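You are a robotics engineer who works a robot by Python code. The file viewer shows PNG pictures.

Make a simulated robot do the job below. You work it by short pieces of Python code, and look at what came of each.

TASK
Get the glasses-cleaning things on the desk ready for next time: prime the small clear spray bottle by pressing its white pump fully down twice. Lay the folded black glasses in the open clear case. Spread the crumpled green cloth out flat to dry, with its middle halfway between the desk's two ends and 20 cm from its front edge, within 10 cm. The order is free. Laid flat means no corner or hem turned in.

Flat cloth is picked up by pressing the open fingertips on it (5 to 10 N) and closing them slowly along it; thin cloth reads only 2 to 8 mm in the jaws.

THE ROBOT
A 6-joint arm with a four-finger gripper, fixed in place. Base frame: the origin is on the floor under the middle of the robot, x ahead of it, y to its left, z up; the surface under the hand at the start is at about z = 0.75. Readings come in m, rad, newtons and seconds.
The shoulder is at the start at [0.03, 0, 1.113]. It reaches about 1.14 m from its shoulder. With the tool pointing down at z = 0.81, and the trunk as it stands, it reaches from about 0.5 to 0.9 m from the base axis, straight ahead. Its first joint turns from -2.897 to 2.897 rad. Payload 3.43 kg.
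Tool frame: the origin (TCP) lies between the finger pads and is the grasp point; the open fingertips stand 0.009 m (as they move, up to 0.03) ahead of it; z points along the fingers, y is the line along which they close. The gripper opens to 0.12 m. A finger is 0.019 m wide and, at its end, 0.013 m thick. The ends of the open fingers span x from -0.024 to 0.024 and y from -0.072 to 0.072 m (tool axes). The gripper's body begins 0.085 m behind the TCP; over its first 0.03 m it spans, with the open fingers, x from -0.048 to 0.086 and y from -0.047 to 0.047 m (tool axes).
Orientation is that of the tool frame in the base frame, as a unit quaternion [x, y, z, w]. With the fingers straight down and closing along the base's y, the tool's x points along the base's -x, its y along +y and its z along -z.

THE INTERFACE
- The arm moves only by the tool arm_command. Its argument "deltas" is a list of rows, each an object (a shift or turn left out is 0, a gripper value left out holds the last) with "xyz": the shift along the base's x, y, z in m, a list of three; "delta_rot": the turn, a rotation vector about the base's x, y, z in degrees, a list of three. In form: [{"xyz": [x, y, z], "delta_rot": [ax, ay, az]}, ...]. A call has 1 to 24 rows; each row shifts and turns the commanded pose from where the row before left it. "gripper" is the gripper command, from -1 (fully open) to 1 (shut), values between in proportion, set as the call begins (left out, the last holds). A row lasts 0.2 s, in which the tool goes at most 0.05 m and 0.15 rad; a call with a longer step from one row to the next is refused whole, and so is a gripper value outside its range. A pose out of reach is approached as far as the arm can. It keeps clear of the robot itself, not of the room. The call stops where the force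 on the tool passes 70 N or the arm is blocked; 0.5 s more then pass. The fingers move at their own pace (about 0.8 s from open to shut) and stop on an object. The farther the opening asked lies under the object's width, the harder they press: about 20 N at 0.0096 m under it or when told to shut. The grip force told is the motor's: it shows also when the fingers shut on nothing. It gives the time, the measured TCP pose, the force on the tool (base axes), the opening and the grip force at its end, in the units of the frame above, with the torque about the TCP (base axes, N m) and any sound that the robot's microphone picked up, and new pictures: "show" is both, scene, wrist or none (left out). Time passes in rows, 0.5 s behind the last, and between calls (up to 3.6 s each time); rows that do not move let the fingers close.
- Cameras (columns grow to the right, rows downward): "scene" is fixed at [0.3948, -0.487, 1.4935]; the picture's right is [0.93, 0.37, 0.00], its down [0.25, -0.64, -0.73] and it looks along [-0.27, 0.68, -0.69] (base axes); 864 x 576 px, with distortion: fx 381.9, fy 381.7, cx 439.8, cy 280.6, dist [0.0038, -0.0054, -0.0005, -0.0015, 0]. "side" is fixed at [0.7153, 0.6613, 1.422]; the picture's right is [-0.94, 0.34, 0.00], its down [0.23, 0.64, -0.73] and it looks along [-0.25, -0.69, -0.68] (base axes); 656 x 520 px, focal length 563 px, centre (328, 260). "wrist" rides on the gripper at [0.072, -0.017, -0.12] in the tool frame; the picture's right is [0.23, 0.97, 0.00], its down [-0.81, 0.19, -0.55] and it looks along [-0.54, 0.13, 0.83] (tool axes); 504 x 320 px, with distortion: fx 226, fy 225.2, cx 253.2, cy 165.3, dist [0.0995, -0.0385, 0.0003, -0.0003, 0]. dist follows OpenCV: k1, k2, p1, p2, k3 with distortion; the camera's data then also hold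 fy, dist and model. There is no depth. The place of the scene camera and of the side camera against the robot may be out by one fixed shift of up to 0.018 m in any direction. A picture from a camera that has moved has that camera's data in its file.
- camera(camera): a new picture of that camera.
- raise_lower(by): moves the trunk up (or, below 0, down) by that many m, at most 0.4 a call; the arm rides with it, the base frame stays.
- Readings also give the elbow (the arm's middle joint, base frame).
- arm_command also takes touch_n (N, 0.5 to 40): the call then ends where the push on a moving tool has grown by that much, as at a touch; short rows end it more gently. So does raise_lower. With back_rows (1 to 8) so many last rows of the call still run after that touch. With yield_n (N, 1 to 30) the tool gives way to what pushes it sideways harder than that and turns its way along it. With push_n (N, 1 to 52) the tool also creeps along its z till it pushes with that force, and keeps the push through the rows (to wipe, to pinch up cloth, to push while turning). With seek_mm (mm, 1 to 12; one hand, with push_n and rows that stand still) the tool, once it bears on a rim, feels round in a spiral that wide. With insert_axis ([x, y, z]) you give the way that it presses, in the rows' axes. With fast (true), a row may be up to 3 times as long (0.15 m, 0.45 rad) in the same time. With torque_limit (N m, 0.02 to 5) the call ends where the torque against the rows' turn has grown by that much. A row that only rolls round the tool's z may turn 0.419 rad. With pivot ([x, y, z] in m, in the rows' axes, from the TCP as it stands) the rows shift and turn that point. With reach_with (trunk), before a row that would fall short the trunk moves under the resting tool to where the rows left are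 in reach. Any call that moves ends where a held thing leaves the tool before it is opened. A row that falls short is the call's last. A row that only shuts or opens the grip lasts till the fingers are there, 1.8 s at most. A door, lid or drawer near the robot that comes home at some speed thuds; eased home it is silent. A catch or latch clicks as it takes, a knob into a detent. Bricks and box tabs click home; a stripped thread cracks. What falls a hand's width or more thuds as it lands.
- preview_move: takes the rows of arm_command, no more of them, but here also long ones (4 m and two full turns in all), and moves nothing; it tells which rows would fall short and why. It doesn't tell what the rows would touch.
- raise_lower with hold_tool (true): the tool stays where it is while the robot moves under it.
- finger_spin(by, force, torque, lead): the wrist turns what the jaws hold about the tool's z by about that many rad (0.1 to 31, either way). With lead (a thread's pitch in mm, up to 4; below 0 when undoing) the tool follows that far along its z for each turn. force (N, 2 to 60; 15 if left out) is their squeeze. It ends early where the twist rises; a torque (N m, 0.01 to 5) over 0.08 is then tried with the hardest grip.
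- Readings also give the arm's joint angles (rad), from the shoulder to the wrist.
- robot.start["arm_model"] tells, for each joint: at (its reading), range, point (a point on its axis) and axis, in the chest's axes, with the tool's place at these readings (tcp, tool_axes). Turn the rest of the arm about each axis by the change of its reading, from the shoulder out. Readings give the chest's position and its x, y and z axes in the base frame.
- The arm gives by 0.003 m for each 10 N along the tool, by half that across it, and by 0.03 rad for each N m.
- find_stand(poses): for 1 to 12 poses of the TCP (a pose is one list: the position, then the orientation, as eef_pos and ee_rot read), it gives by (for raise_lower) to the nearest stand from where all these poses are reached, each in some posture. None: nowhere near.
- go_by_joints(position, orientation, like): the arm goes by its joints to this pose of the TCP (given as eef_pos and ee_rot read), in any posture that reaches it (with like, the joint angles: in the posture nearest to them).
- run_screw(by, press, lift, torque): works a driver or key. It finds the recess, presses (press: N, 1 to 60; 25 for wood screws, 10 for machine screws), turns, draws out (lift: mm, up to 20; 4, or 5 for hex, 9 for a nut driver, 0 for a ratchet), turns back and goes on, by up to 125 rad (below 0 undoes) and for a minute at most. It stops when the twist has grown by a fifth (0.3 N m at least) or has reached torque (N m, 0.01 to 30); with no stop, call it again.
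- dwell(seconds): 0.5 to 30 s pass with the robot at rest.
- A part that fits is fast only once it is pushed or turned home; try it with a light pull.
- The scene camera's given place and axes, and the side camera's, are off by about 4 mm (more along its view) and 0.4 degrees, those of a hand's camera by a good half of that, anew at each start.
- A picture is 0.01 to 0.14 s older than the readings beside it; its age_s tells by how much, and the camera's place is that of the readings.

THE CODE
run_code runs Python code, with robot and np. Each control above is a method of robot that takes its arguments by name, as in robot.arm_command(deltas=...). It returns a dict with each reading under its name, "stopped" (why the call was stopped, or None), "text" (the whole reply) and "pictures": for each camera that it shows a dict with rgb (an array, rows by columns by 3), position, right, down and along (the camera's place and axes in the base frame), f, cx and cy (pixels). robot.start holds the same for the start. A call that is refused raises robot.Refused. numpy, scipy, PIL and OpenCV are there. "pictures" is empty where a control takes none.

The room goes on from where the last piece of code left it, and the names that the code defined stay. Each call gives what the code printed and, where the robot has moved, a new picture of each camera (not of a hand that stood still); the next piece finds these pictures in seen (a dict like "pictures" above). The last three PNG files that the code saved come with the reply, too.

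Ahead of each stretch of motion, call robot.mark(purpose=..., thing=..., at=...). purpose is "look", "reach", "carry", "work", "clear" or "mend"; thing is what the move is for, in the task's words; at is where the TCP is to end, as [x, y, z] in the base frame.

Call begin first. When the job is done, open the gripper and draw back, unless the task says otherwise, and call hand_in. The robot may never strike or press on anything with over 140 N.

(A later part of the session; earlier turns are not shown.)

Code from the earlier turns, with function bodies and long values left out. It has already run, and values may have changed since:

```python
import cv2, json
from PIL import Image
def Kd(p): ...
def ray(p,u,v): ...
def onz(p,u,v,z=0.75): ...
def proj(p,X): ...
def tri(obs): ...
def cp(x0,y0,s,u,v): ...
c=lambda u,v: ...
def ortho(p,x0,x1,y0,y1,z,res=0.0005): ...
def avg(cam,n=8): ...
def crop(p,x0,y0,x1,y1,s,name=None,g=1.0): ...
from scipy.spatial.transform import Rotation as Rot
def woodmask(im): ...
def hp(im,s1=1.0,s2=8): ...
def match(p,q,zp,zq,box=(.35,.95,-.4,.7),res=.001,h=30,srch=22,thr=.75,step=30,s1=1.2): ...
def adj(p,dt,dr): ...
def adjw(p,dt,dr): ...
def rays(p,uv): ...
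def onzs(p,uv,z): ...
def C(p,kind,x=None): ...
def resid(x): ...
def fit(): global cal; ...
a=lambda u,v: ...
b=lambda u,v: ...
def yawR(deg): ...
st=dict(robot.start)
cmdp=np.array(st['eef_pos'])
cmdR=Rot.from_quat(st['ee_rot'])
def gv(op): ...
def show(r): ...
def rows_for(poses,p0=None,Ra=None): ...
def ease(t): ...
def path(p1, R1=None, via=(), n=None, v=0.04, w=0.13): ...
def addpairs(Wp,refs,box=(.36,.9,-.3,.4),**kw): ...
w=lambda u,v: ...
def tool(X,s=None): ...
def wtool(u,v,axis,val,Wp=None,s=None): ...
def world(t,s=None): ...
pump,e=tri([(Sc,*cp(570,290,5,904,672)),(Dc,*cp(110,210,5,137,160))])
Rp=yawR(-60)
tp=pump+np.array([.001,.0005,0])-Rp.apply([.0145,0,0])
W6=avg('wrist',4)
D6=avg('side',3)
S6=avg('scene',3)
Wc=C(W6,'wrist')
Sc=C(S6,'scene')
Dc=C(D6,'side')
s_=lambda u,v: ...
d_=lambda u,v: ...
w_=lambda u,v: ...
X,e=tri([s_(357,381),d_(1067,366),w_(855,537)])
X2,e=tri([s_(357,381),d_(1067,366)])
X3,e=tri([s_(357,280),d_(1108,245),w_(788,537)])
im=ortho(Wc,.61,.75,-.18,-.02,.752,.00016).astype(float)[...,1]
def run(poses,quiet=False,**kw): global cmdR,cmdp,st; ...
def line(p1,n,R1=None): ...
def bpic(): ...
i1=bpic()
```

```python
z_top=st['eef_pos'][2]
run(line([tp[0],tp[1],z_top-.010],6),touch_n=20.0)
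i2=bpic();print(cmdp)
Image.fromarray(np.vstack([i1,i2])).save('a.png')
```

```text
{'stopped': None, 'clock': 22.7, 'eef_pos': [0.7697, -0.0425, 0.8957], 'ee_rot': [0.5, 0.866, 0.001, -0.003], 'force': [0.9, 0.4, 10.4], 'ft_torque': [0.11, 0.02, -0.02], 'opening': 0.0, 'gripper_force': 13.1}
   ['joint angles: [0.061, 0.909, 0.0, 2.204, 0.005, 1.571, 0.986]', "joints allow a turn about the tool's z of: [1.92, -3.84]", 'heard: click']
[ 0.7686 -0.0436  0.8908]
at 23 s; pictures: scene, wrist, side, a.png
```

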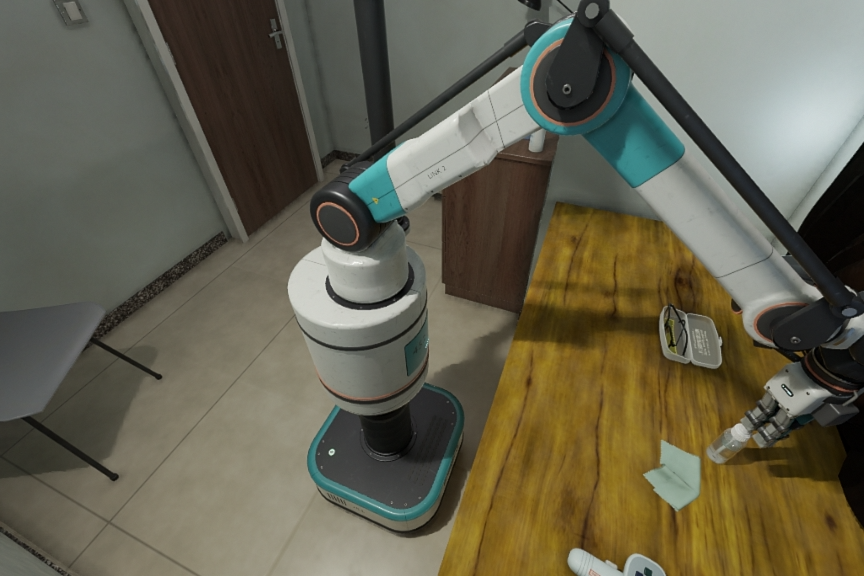

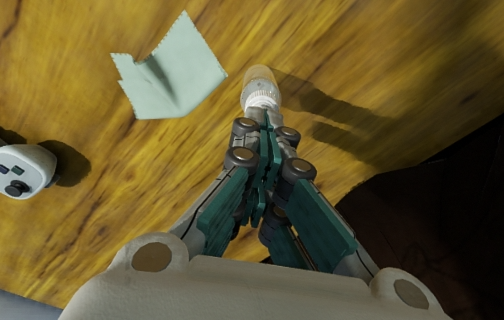

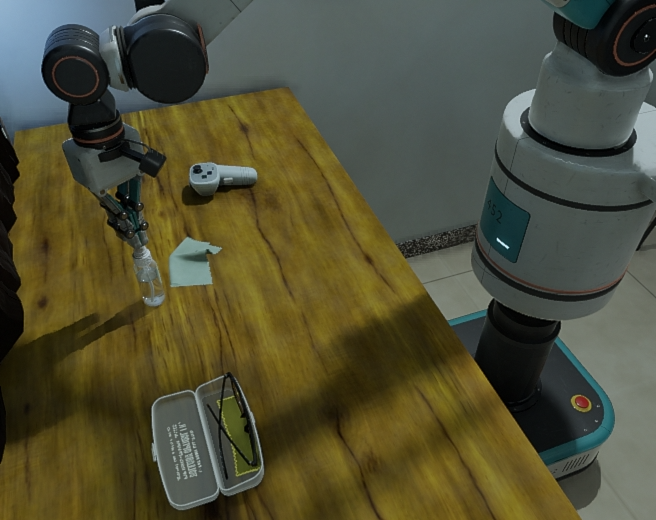

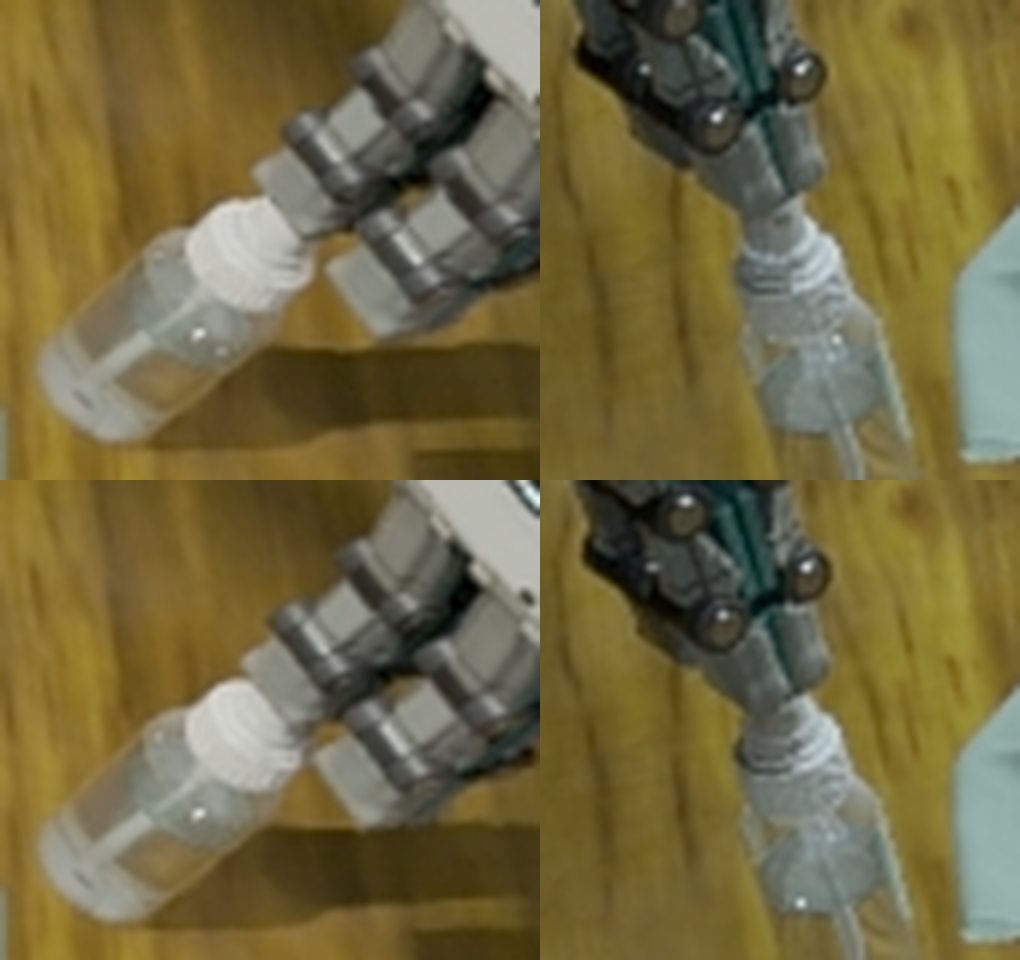

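```python
run(line([tp[0],tp[1],z_top-.0135],3),touch_n=12.0)
print(cmdp)
```

```text
{'stopped': None, 'clock': 23.4, 'eef_pos': [0.7695, -0.0424, 0.8952], 'ee_rot': [0.5, 0.866, 0.002, -0.003], 'force': [1.6, -0.2, 17.7], 'ft_torque': [0.21, 0.09, 0.0], 'opening': 0.0, 'gripper_force': 12.8}
   ['joint angles: [0.061, 0.913, 0.0, 2.204, 0.009, 1.573, 0.986]', "joints allow a turn about the tool's z of: [1.92, -3.84]"]
[ 0.7686 -0.0436  0.8873]
at 23 s; pictures: scene, wrist, side
```

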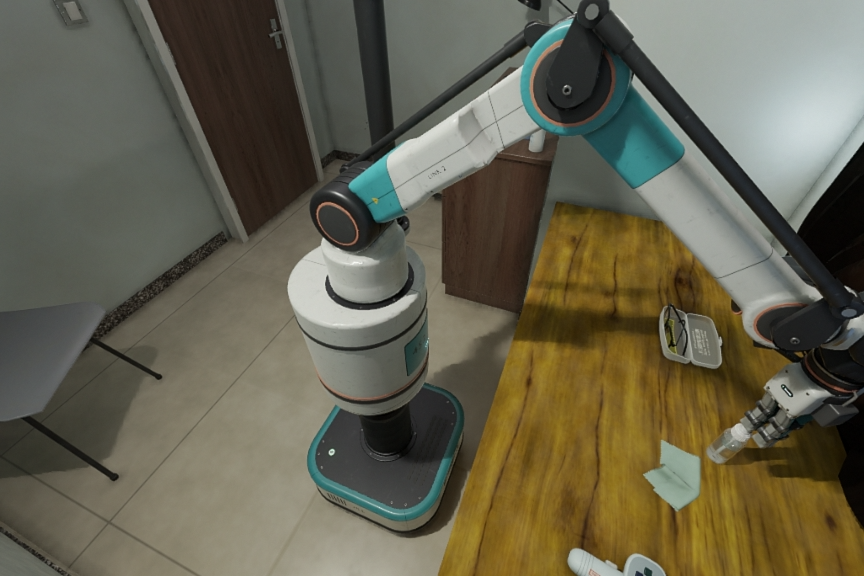

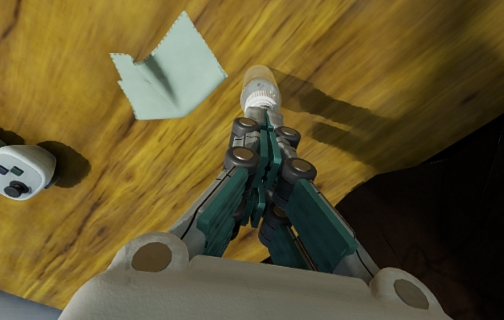

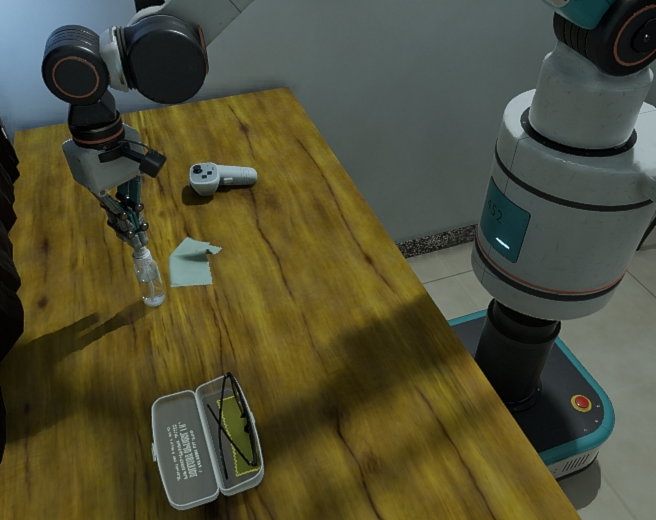

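```python
robot.mark(purpose='work',thing='white pump of the spray bottle',at=[float(tp[0]),float(tp[1]),.895])
run(path([tp[0],tp[1],.909],n=5))
i3=bpic()
ok=abs(st['force'][2])<2 and st['eef_pos'][2]>.904
if ok:
    run(path([tp[0],tp[1],z_top-.0138],n=8),touch_n=24.0)
    i4=bpic();Image.fromarray(np.vstack([i3,i4])).save('a.png')
```

```text
{'stopped': None, 'clock': 24.7, 'eef_pos': [0.7685, -0.0433, 0.9083], 'ee_rot': [0.5, 0.866, 0.0, -0.003], 'force': [-0.2, 0.1, 0.0], 'ft_torque': [-0.02, 0.0, -0.01], 'opening': 0.0, 'gripper_force': 15.4}
   ['joint angles: [0.061, 0.887, 0.0, 2.182, 0.002, 1.569, 0.986]', "joints allow a turn about the tool's z of: [1.92, -3.84]"]
{'stopped': None, 'clock': 26.8, 'eef_pos': [0.769, -0.0426, 0.8947], 'ee_rot': [0.5, 0.866, 0.003, -0.004], 'force': [-0.2, -0.3, 18.8], 'ft_torque': [0.2, 0.08, 0.04], 'opening': 0.0, 'gripper_force': 13.5}
   ['joint angles: [0.063, 0.913, 0.0, 2.203, 0.01, 1.574, 0.986]', "joints allow a turn about the tool's z of: [1.92, -3.84]", 'heard: click']
at 27 s; pictures: scene, wrist, side, a.png
```

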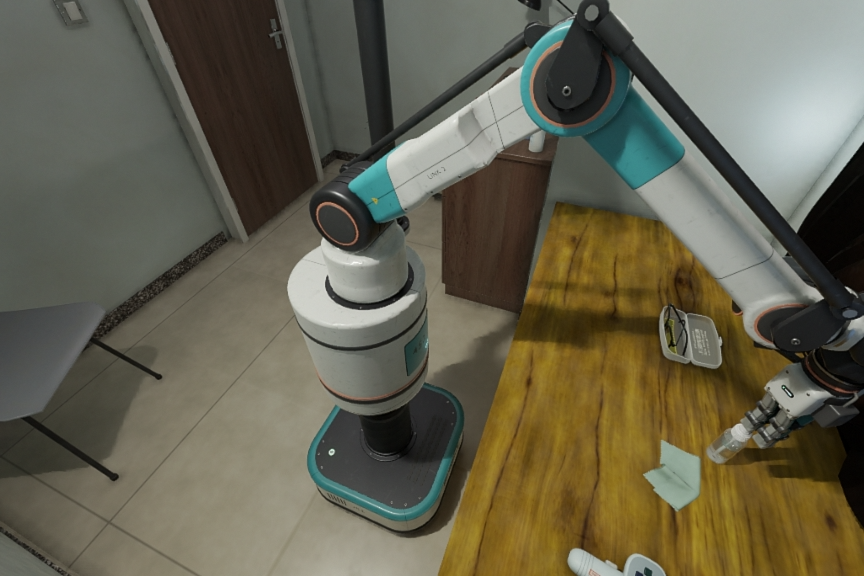

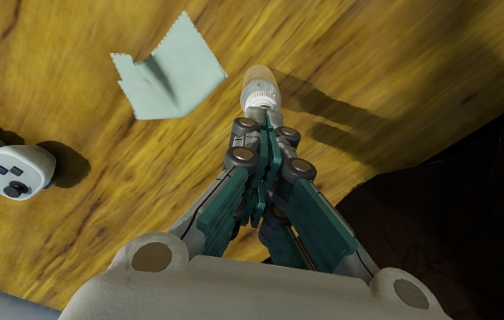

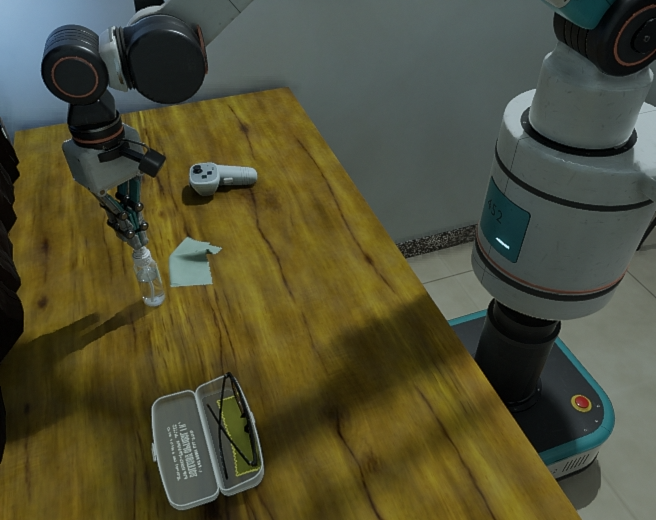

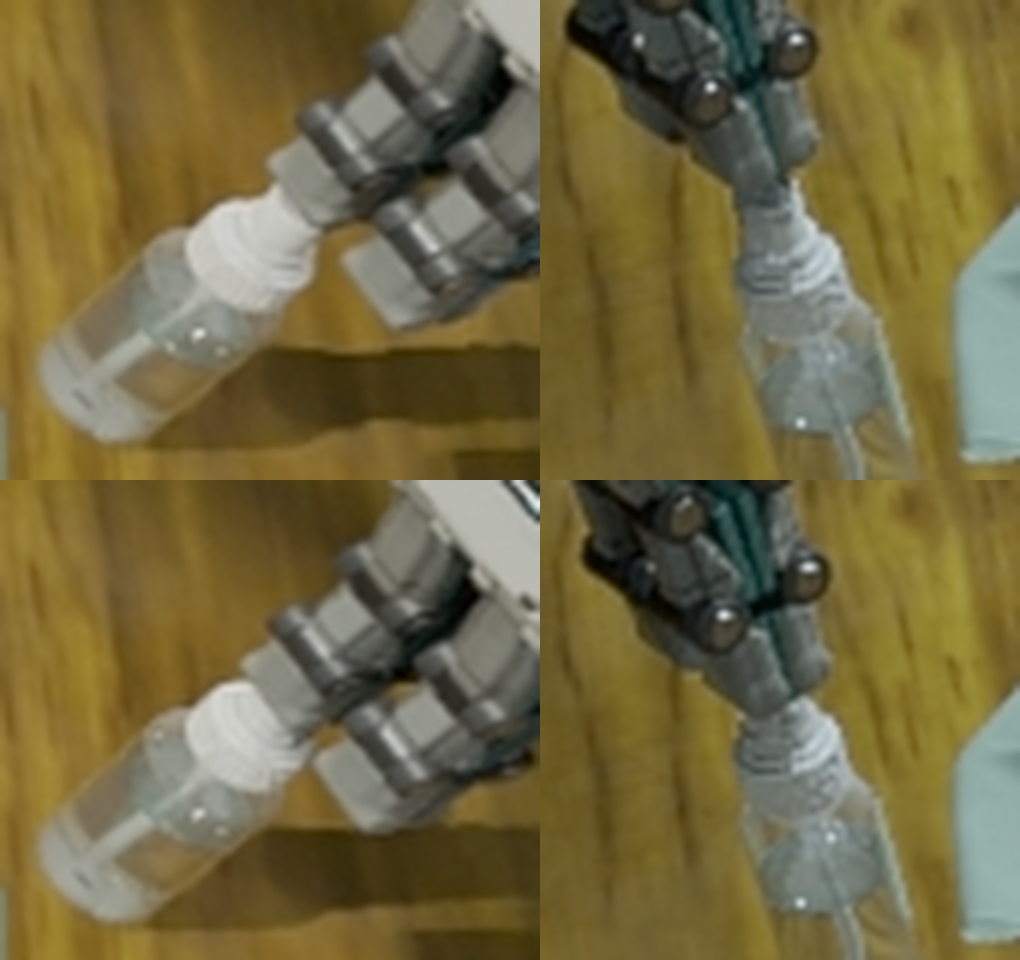

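```python
Rc=yawR(-94)
pc=np.array([.672,-.0617,.797])
robot.mark(purpose='clear',thing='white pump of the spray bottle',at=[float(tp[0]),float(tp[1]),.925])
run(path([tp[0],tp[1],.922],n=4))
robot.mark(purpose='reach',thing='crumpled green cloth',at=[.672,-.0617,.779])
pp=path(pc,Rc,via=[[.73,-.048,.955],[.655,-.062,.96],[.670,-.0617,.88]],n=12)
for p_,_ in pp: print(p_)
run(pp)
W7=avg('wrist',4);D7=avg('side',2);S7=avg('scene',2)
crop(W7,130,20,410,260,4,'a.png')
Image.fromarray(np.hstack([crop(S7,630,400,770,520,5,g=.8),crop(D7,110,190,250,310,5,g=.8)])).save('b.png')
print(robot.preview_move(deltas=rows_for(line([.48,.08,.778],10)))['text'])
```

```text
{'stopped': None, 'clock': 28.0, 'eef_pos': [0.7703, -0.0417, 0.9226], 'ee_rot': [0.5, 0.866, 0.0, -0.001], 'force': [0.2, 0.3, 0.7], 'ft_torque': [0.01, -0.02, 0.01], 'opening': 0.0, 'gripper_force': 16.1}
   ['joint angles: [0.058, 0.867, 0.0, 2.157, 0.002, 1.569, 0.988]', "joints allow a turn about the tool's z of: [1.92, -3.84]"]
[ 0.7652 -0.044   0.9248]
[ 0.755  -0.0453  0.9315]
[ 0.7381 -0.0478  0.9387]
[ 0.7154 -0.0516  0.9415]
[ 0.6916 -0.056   0.9323]
[ 0.6767 -0.0593  0.9092]
[ 0.6712 -0.0608  0.8819]
[ 0.6702 -0.0614  0.8555]
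[ 0.6707 -0.0617  0.8323]
[ 0.6714 -0.0617  0.8137]
[ 0.6719 -0.0617  0.8014]
[ 0.672  -0.0617  0.797 ]
{'stopped': None, 'clock': 30.7, 'eef_pos': [0.6711, -0.0598, 0.7986], 'ee_rot': [0.732, 0.682, 0.001, 0.0], 'force': [0.2, 0.1, 0.2], 'ft_torque': [0.02, -0.01, 0.04], 'opening': 0.0, 'gripper_force': 15.4}
   ['joint angles: [0.094, 0.918, 0.0, 2.562, 0.0, 1.566, 1.55]', "joints allow a turn about the tool's z of: [1.396, -4.538]"]
would fall short: row 9, 10 (row 9: joint 3 at its end (1 is at the shoulder); short by 0.02 m and 0.0 rad; the last pose is in reach with the trunk moved by -0.05 m; with reach_with the robot looks for a place from which the rows are in reach)
at 31 s; pictures: scene, wrist, side, a.png, b.png
```

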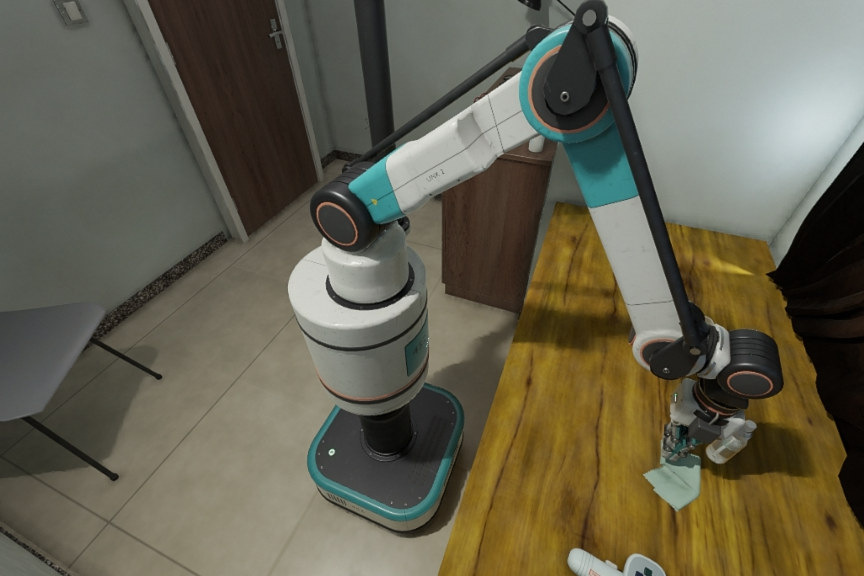

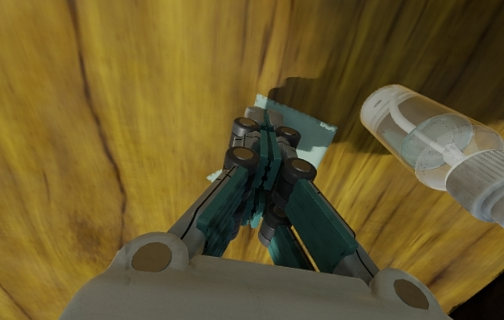

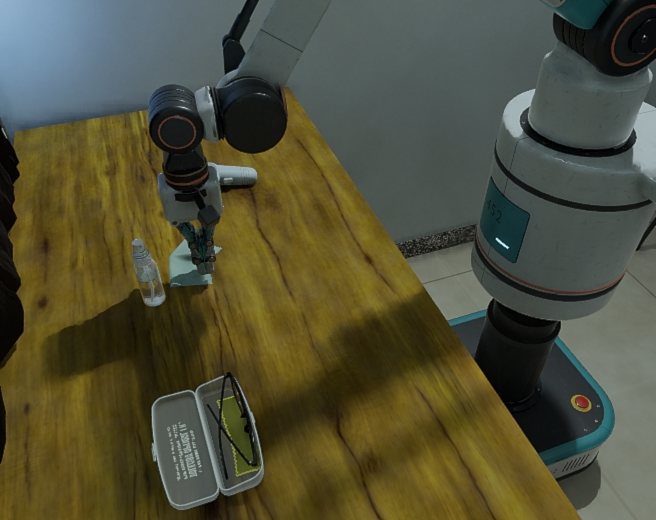

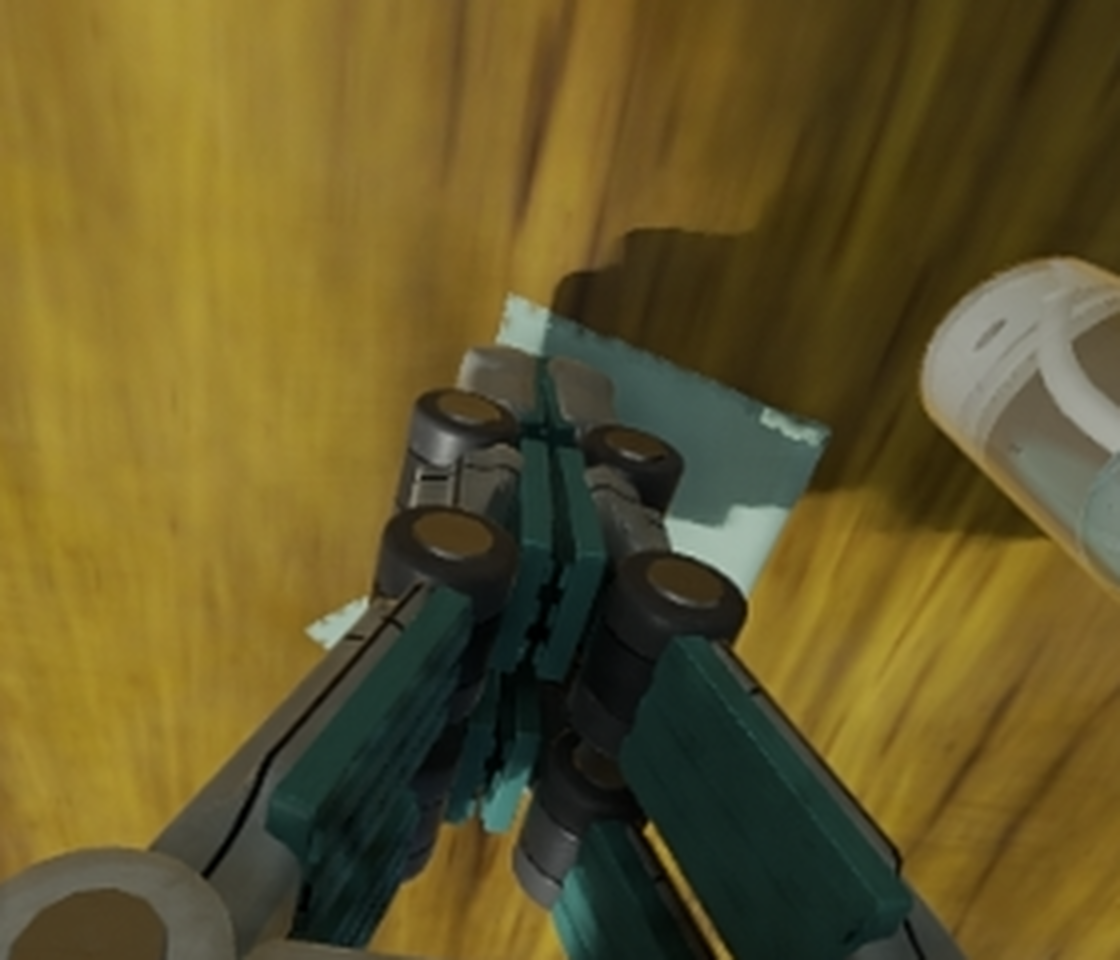

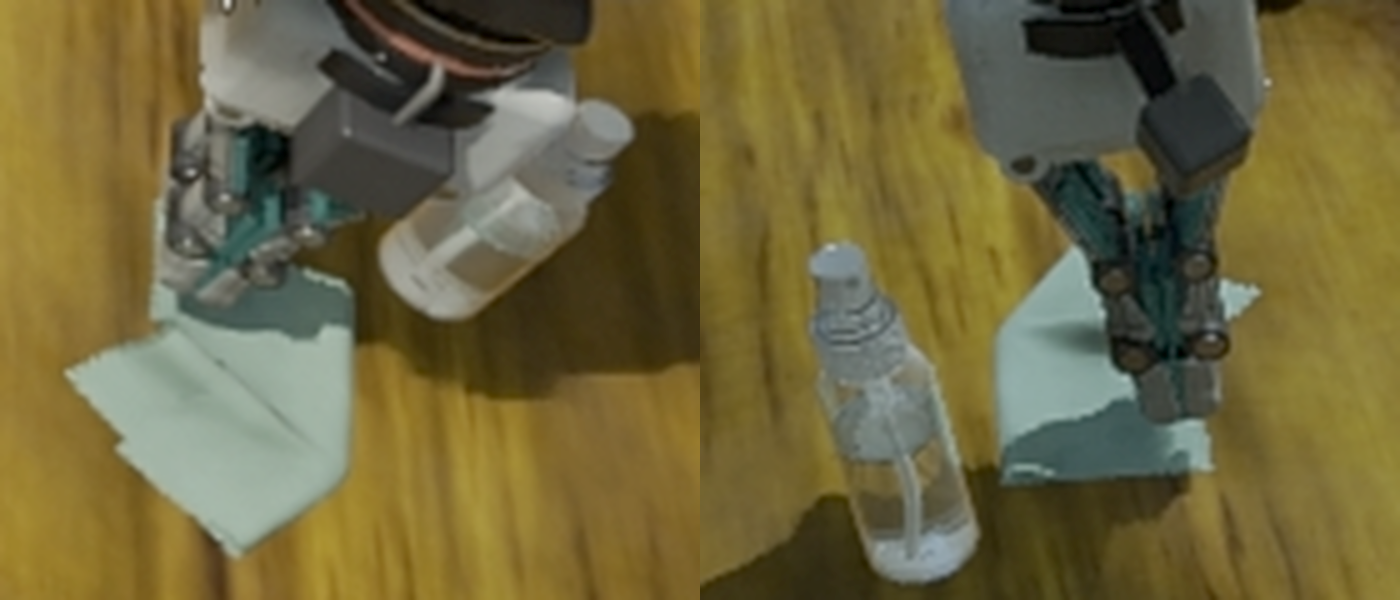

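```python
Wc=C(W7,'wrist');A_=onz(Wc,*cp(130,20,4,510,292),.751);print(A_,tool(A_))
def look(box=None,res=.0004,z=.752):
    global Wl,Sl,Dl
    Wl=C(avg('wrist',3),'wrist');Sl=C(avg('scene',2),'scene');Dl=C(avg('side',2),'side')
    e=np.array(st['eef_pos'])
    if box is None: box=(e[0]-.06,e[0]+.14,e[1]-.13,e[1]+.07)
    c_=np.array([(box[0]+box[1])/2,(box[2]+box[3])/2,.77])
    ims=[]
    for p in (Sl,Dl):
        u,v=proj(p,c_)[0].astype(int);v=min(v,p['rgb'].shape[0]-60);ims.append(crop(p,u-60,v-60,u+60,v+60,6,g=.8))
    Image.fromarray(np.hstack(ims)).save('a.png')
    Image.fromarray(np.hstack([ortho(p,*box,z,res) for p in (Sl,Dl,Wl)])).save('b.png');print('box',np.round(box,4))
    crop(Wl,0,0,504,320,2.5,'c.png',.8)
run(line([.672,-.0617,.770],7),touch_n=3.0)
robot.mark(purpose='work',thing='crumpled green cloth',at=[.595,-.012,.778])
run(path([.595,-.012,cmdp[2]],n=14),push_n=5)
look()
```

```text
[ 0.6679 -0.0337  0.751 ] [ 0.0257 -0.0051  0.0476]
{'stopped': "stopped in row 7: the force on the tool changed by as much as was asked; the commanded pose now lies on the row's line, as far along as the tool got", 'clock': 32.6, 'eef_pos': [0.6726, -0.0604, 0.7783], 'ee_rot': [0.732, 0.682, 0.001, 0.0], 'force': [-0.7, 0.1, 1.2], 'ft_torque': [0.03, -0.05, 0.05], 'opening': 0.0, 'gripper_force': 15.3}
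   ['joint angles: [0.094, 0.96, 0.0, 2.594, 0.0, 1.566, 1.548]', "joints allow a turn about the tool's z of: [1.396, -4.538]", "stopped in row 7: the force on the tool changed by as much as was asked; the commanded pose now lies on the row's line, as far along as the tool got"]
{'stopped': None, 'clock': 35.8, 'eef_pos': [0.5963, -0.0108, 0.7786], 'ee_rot': [0.731, 0.682, 0.001, 0.001], 'force': [0.6, -0.9, 5.5], 'ft_torque': [-0.01, -0.04, -0.01], 'opening': 0.0, 'gripper_force': 16.0}
   ['joint angles: [0.019, 0.874, 0.0, 2.761, 0.0, 1.564, 1.621]', "joints allow a turn about the tool's z of: [1.396, -4.538]"]
box [ 0.5363  0.7363 -0.1408  0.0592]
at 36 s; pictures: scene, wrist, side, a.png, b.png, c.png
```

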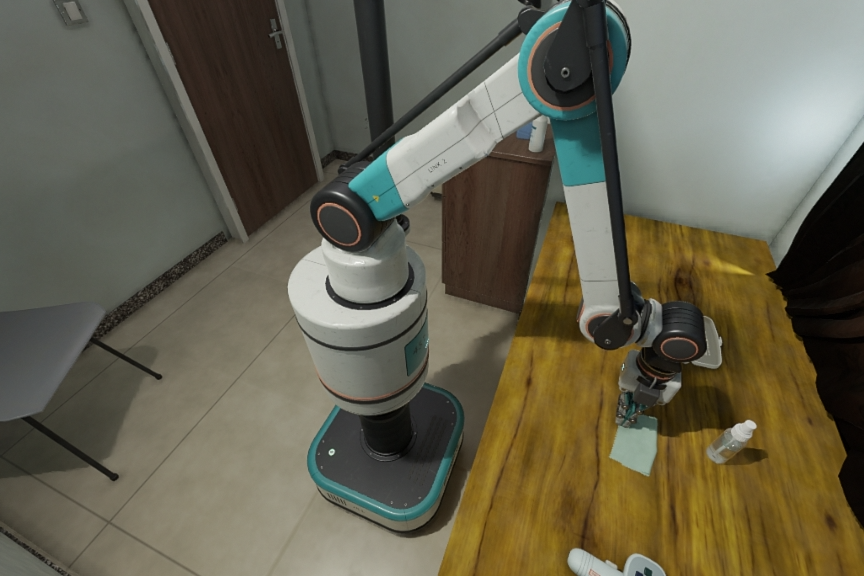

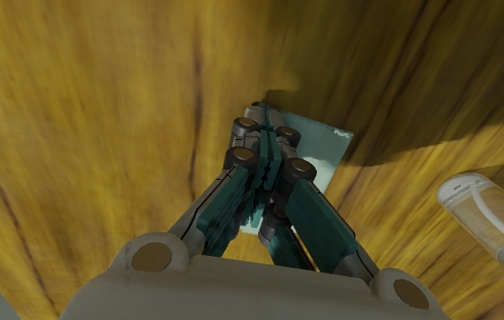

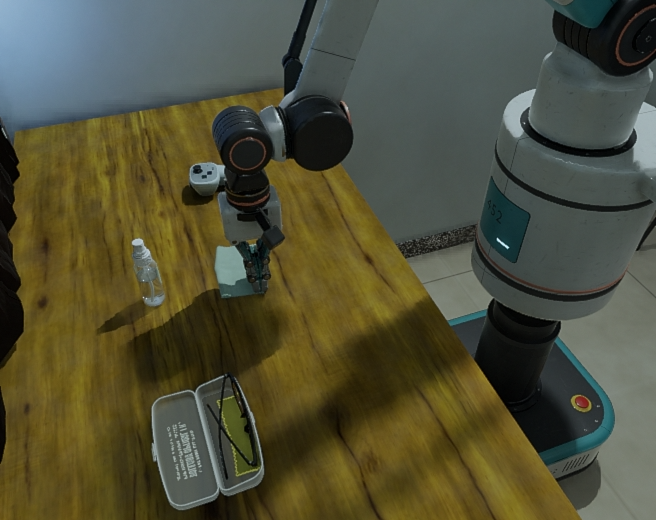

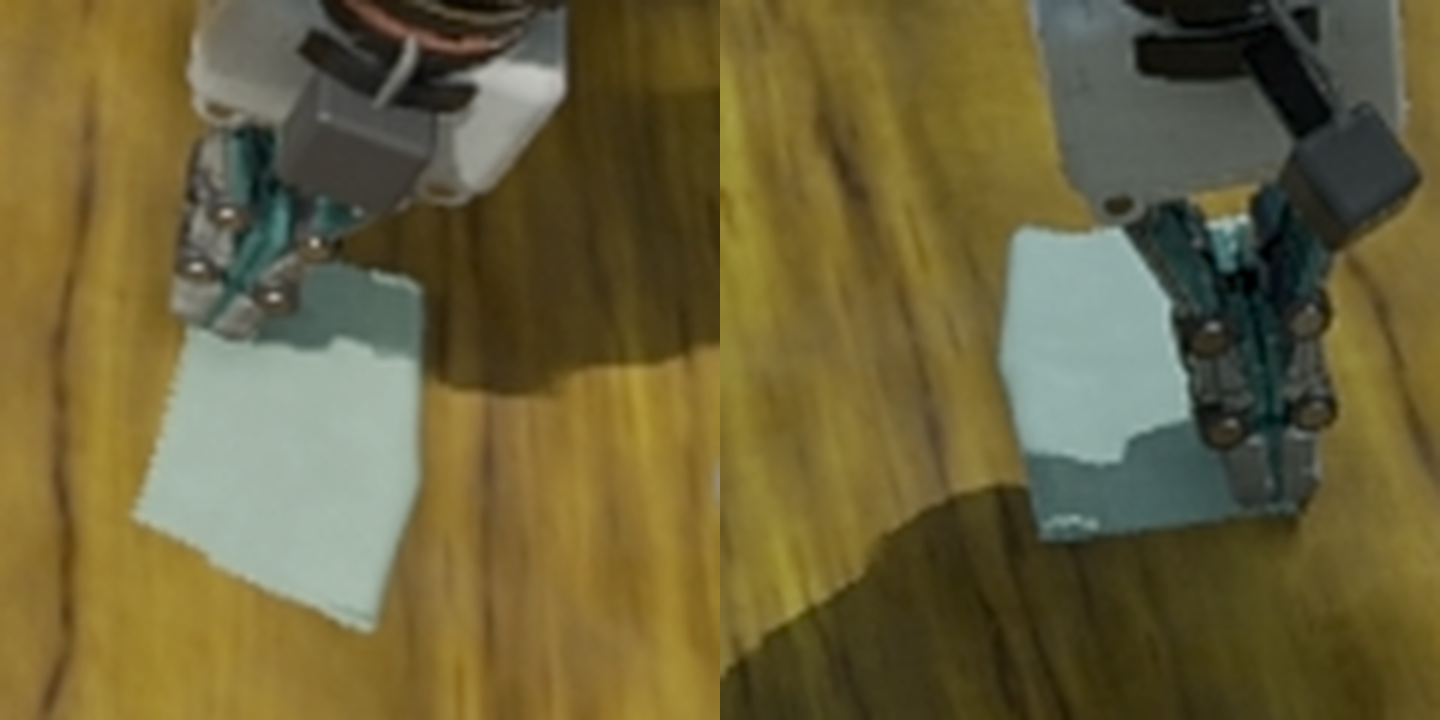

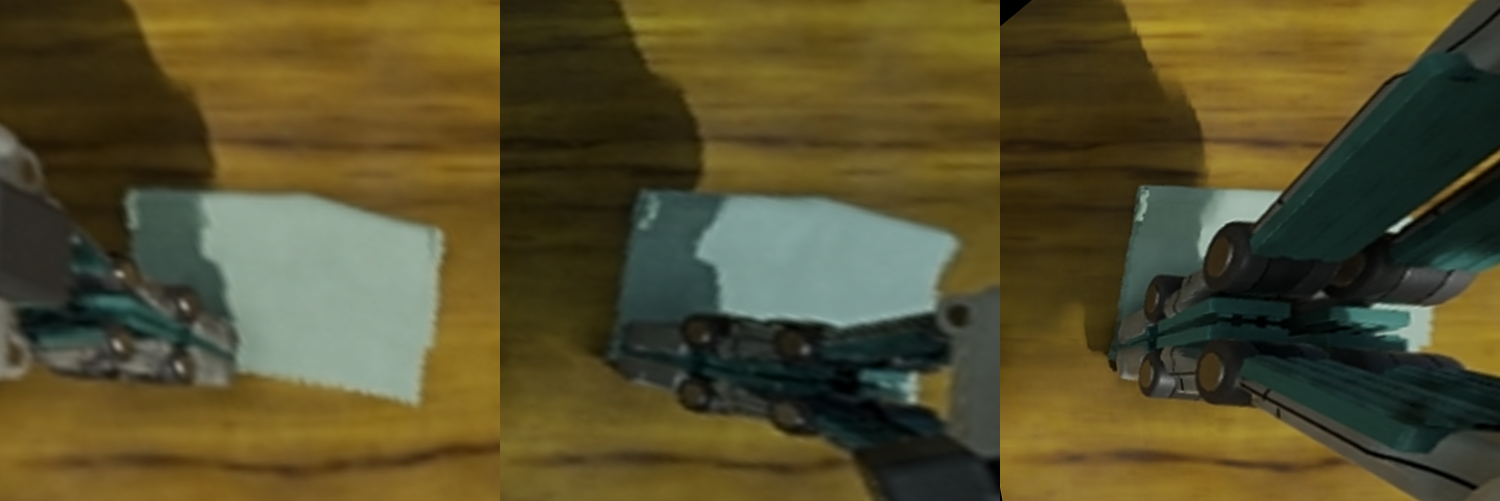

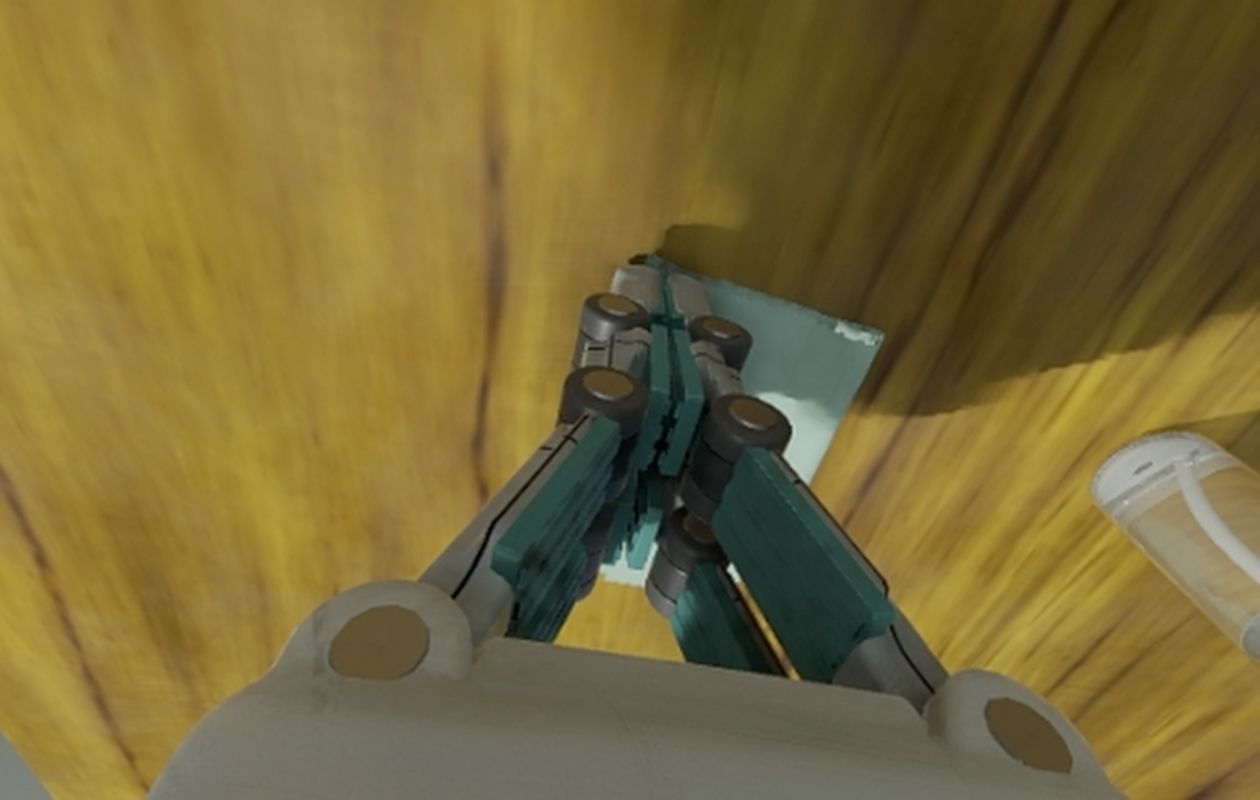

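```python
eA=np.array([.593,.016,0]);eC=np.array([.575,-.1076,0])
ed=(eA-eC)/np.linalg.norm(eA-eC);en=np.array([ed[1],-ed[0],0]);em=(eA+eC)/2
yw=np.degrees(np.arctan2(en[1],en[0]))-90;print(yw)
pq=em+en*.0135;pq[2]=.790
robot.mark(purpose='reach',thing='crumpled green cloth',at=[float(pq[0]),float(pq[1]),.78])
run(line(cmdp+[0,0,.016],2))
run(path(pq,yawR(yw),via=[(cmdp+pq)/2+[0,0,.012]],n=5),gripper=gv(.021))
look((.53,.70,-.14,.05))
```

```text
-98.28579702395376
{'stopped': None, 'clock': 36.6, 'eef_pos': [0.5945, -0.0123, 0.7924], 'ee_rot': [0.732, 0.682, 0.001, 0.0], 'force': [-0.1, 0.1, 0.4], 'ft_torque': [-0.02, 0.02, 0.0], 'opening': 0.0, 'gripper_force': 15.5}
   ['joint angles: [0.023, 0.84, 0.0, 2.735, 0.0, 1.567, 1.62]', "joints allow a turn about the tool's z of: [1.396, -4.538]"]
{'stopped': None, 'clock': 38.2, 'eef_pos': [0.5981, -0.0475, 0.7885], 'ee_rot': [0.756, 0.654, -0.001, -0.002], 'force': [-0.1, -0.1, -0.1], 'ft_torque': [0.03, -0.01, 0.01], 'opening': 0.0208, 'gripper_force': 0.1}
   ['joint angles: [0.084, 0.855, 0.0, 2.731, 0.0, 1.571, 1.632]', "joints allow a turn about the tool's z of: [1.222, -4.538]"]
box [ 0.53  0.7  -0.14  0.05]
at 38 s; pictures: scene, wrist, side, a.png, b.png, c.png
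```

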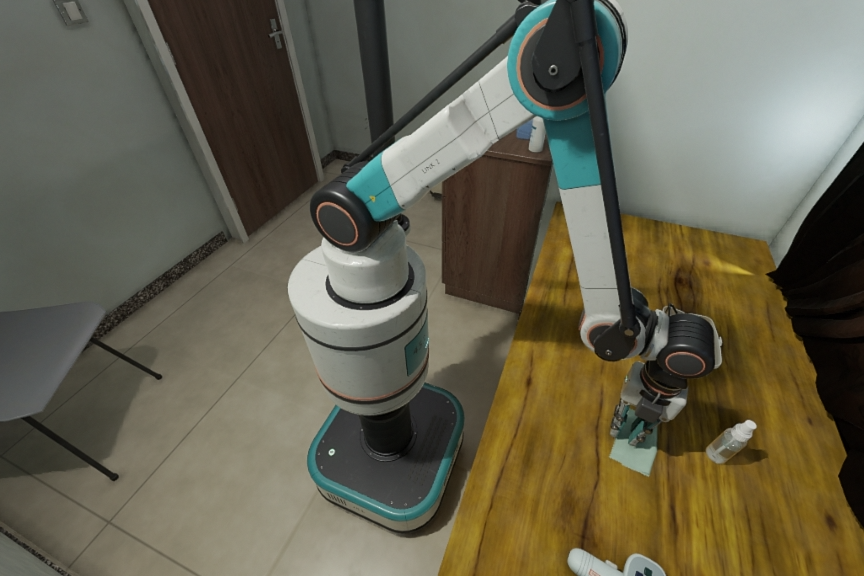

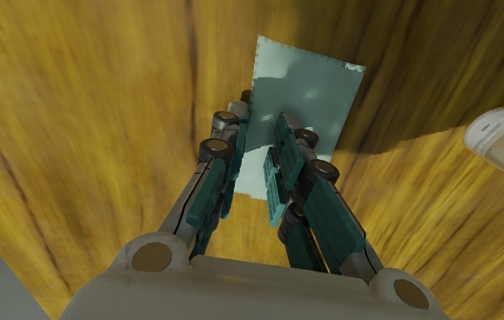

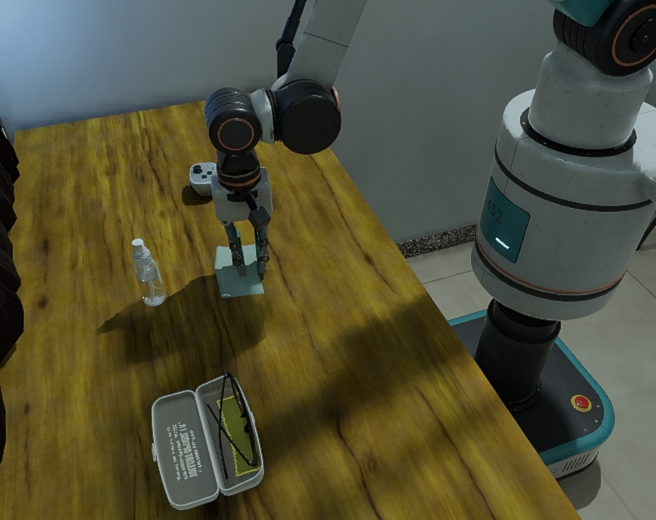

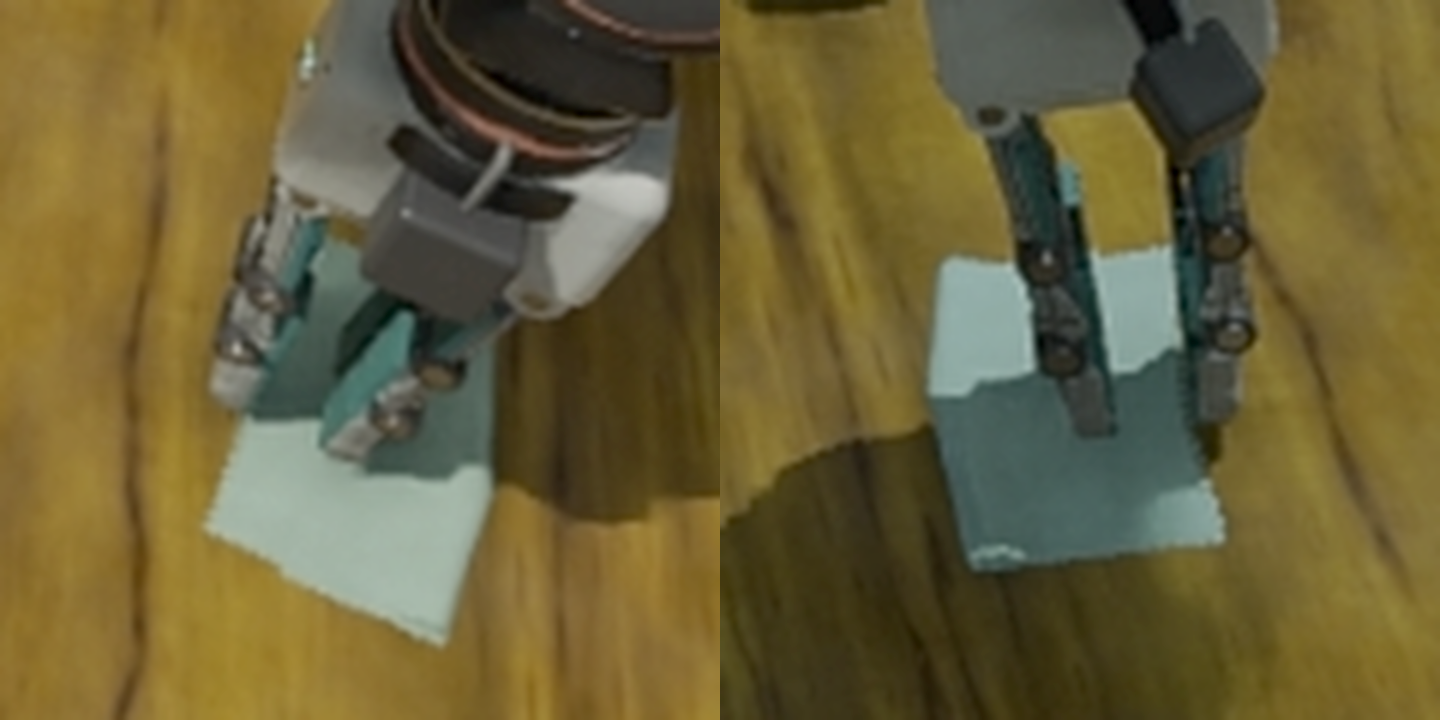

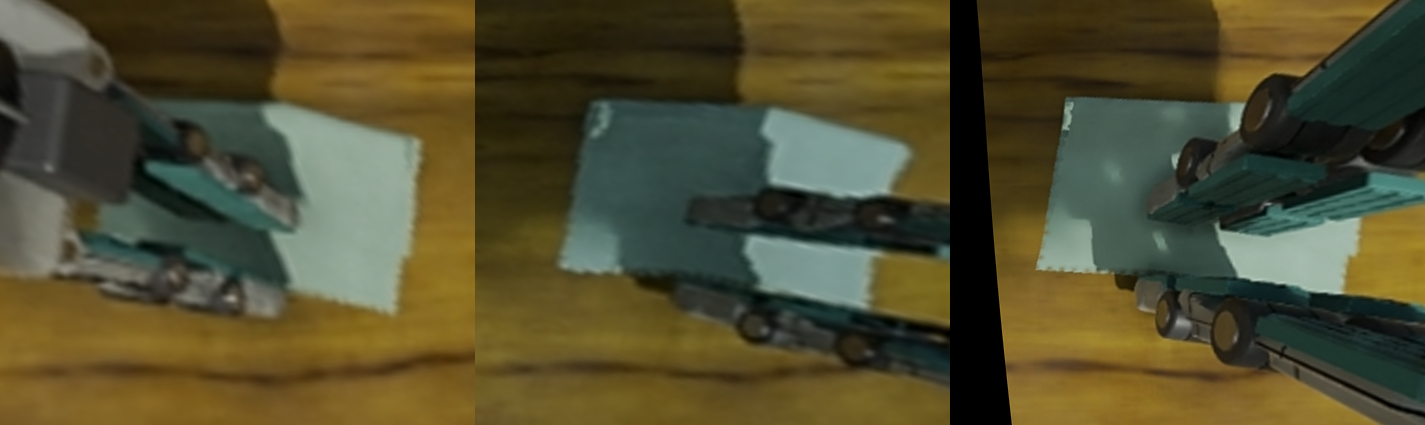

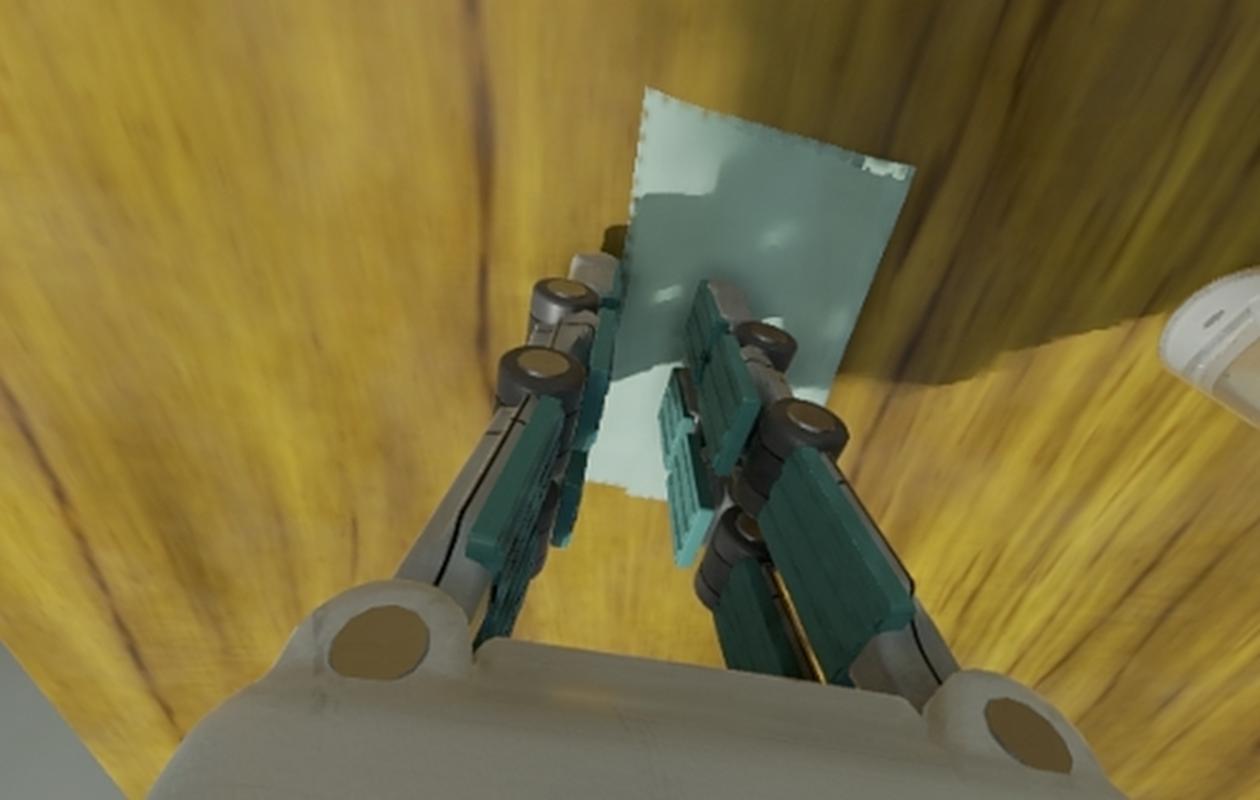

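```python
for n,u,v in [('A',645,88),('edge',628,222),('edge',622,260),('edge far',588,480),('E',627,490),('B',915,168)]:
    print(n,tool(onz(Wl,*cp(0,0,2.5,u,v),.751)))
print(wtool(*cp(0,0,2.5,622,260),2,.028,Wl),wtool(*cp(0,0,2.5,703,280),2,.028,Wl))
im=crop(Wl,215,70,325,220,7)
for t in ([.024,-.0104],[-.024,-.0104],[.024,.0104],[-.024,.0104]):
    X=world([*t,0]);X[2]=.751;u,v=proj(Wl,X)[0];cv2.circle(im,(int((u-215+.5)*7),int((v-70+.5)*7)),4,(255,0,0),-1)
im2=crop(Sl,600,410,670,485,14)
for t in ([.024,-.0104],[-.024,-.0104],[.024,.0104],[-.024,.0104]):
    for z,col in((.751,(255,0,0)),(st['eef_pos'][2]-.028,(0,0,255))):
        X=world([*t,0]);X[2]=z;u,v=proj(Sl,X)[0];cv2.circle(im2,(int((u-600+.5)*14),int((v-410+.5)*14)),4,col,-1)
Image.fromarray(np.hstack([im,im2])).save('a.png')
```

```text
A [ 0.0615 -0.0147  0.0376]
edge [ 0.0309 -0.0118  0.0376]
edge [ 0.0204 -0.0111  0.0376]
edge far [-0.0617 -0.0053  0.0375]
E [-0.0631  0.0095  0.0374]
B [0.0595 0.0557 0.0373]
[ 0.0236 -0.0116  0.028 ] [0.0233 0.0108 0.028 ]
at 38 s; pictures: a.png
```

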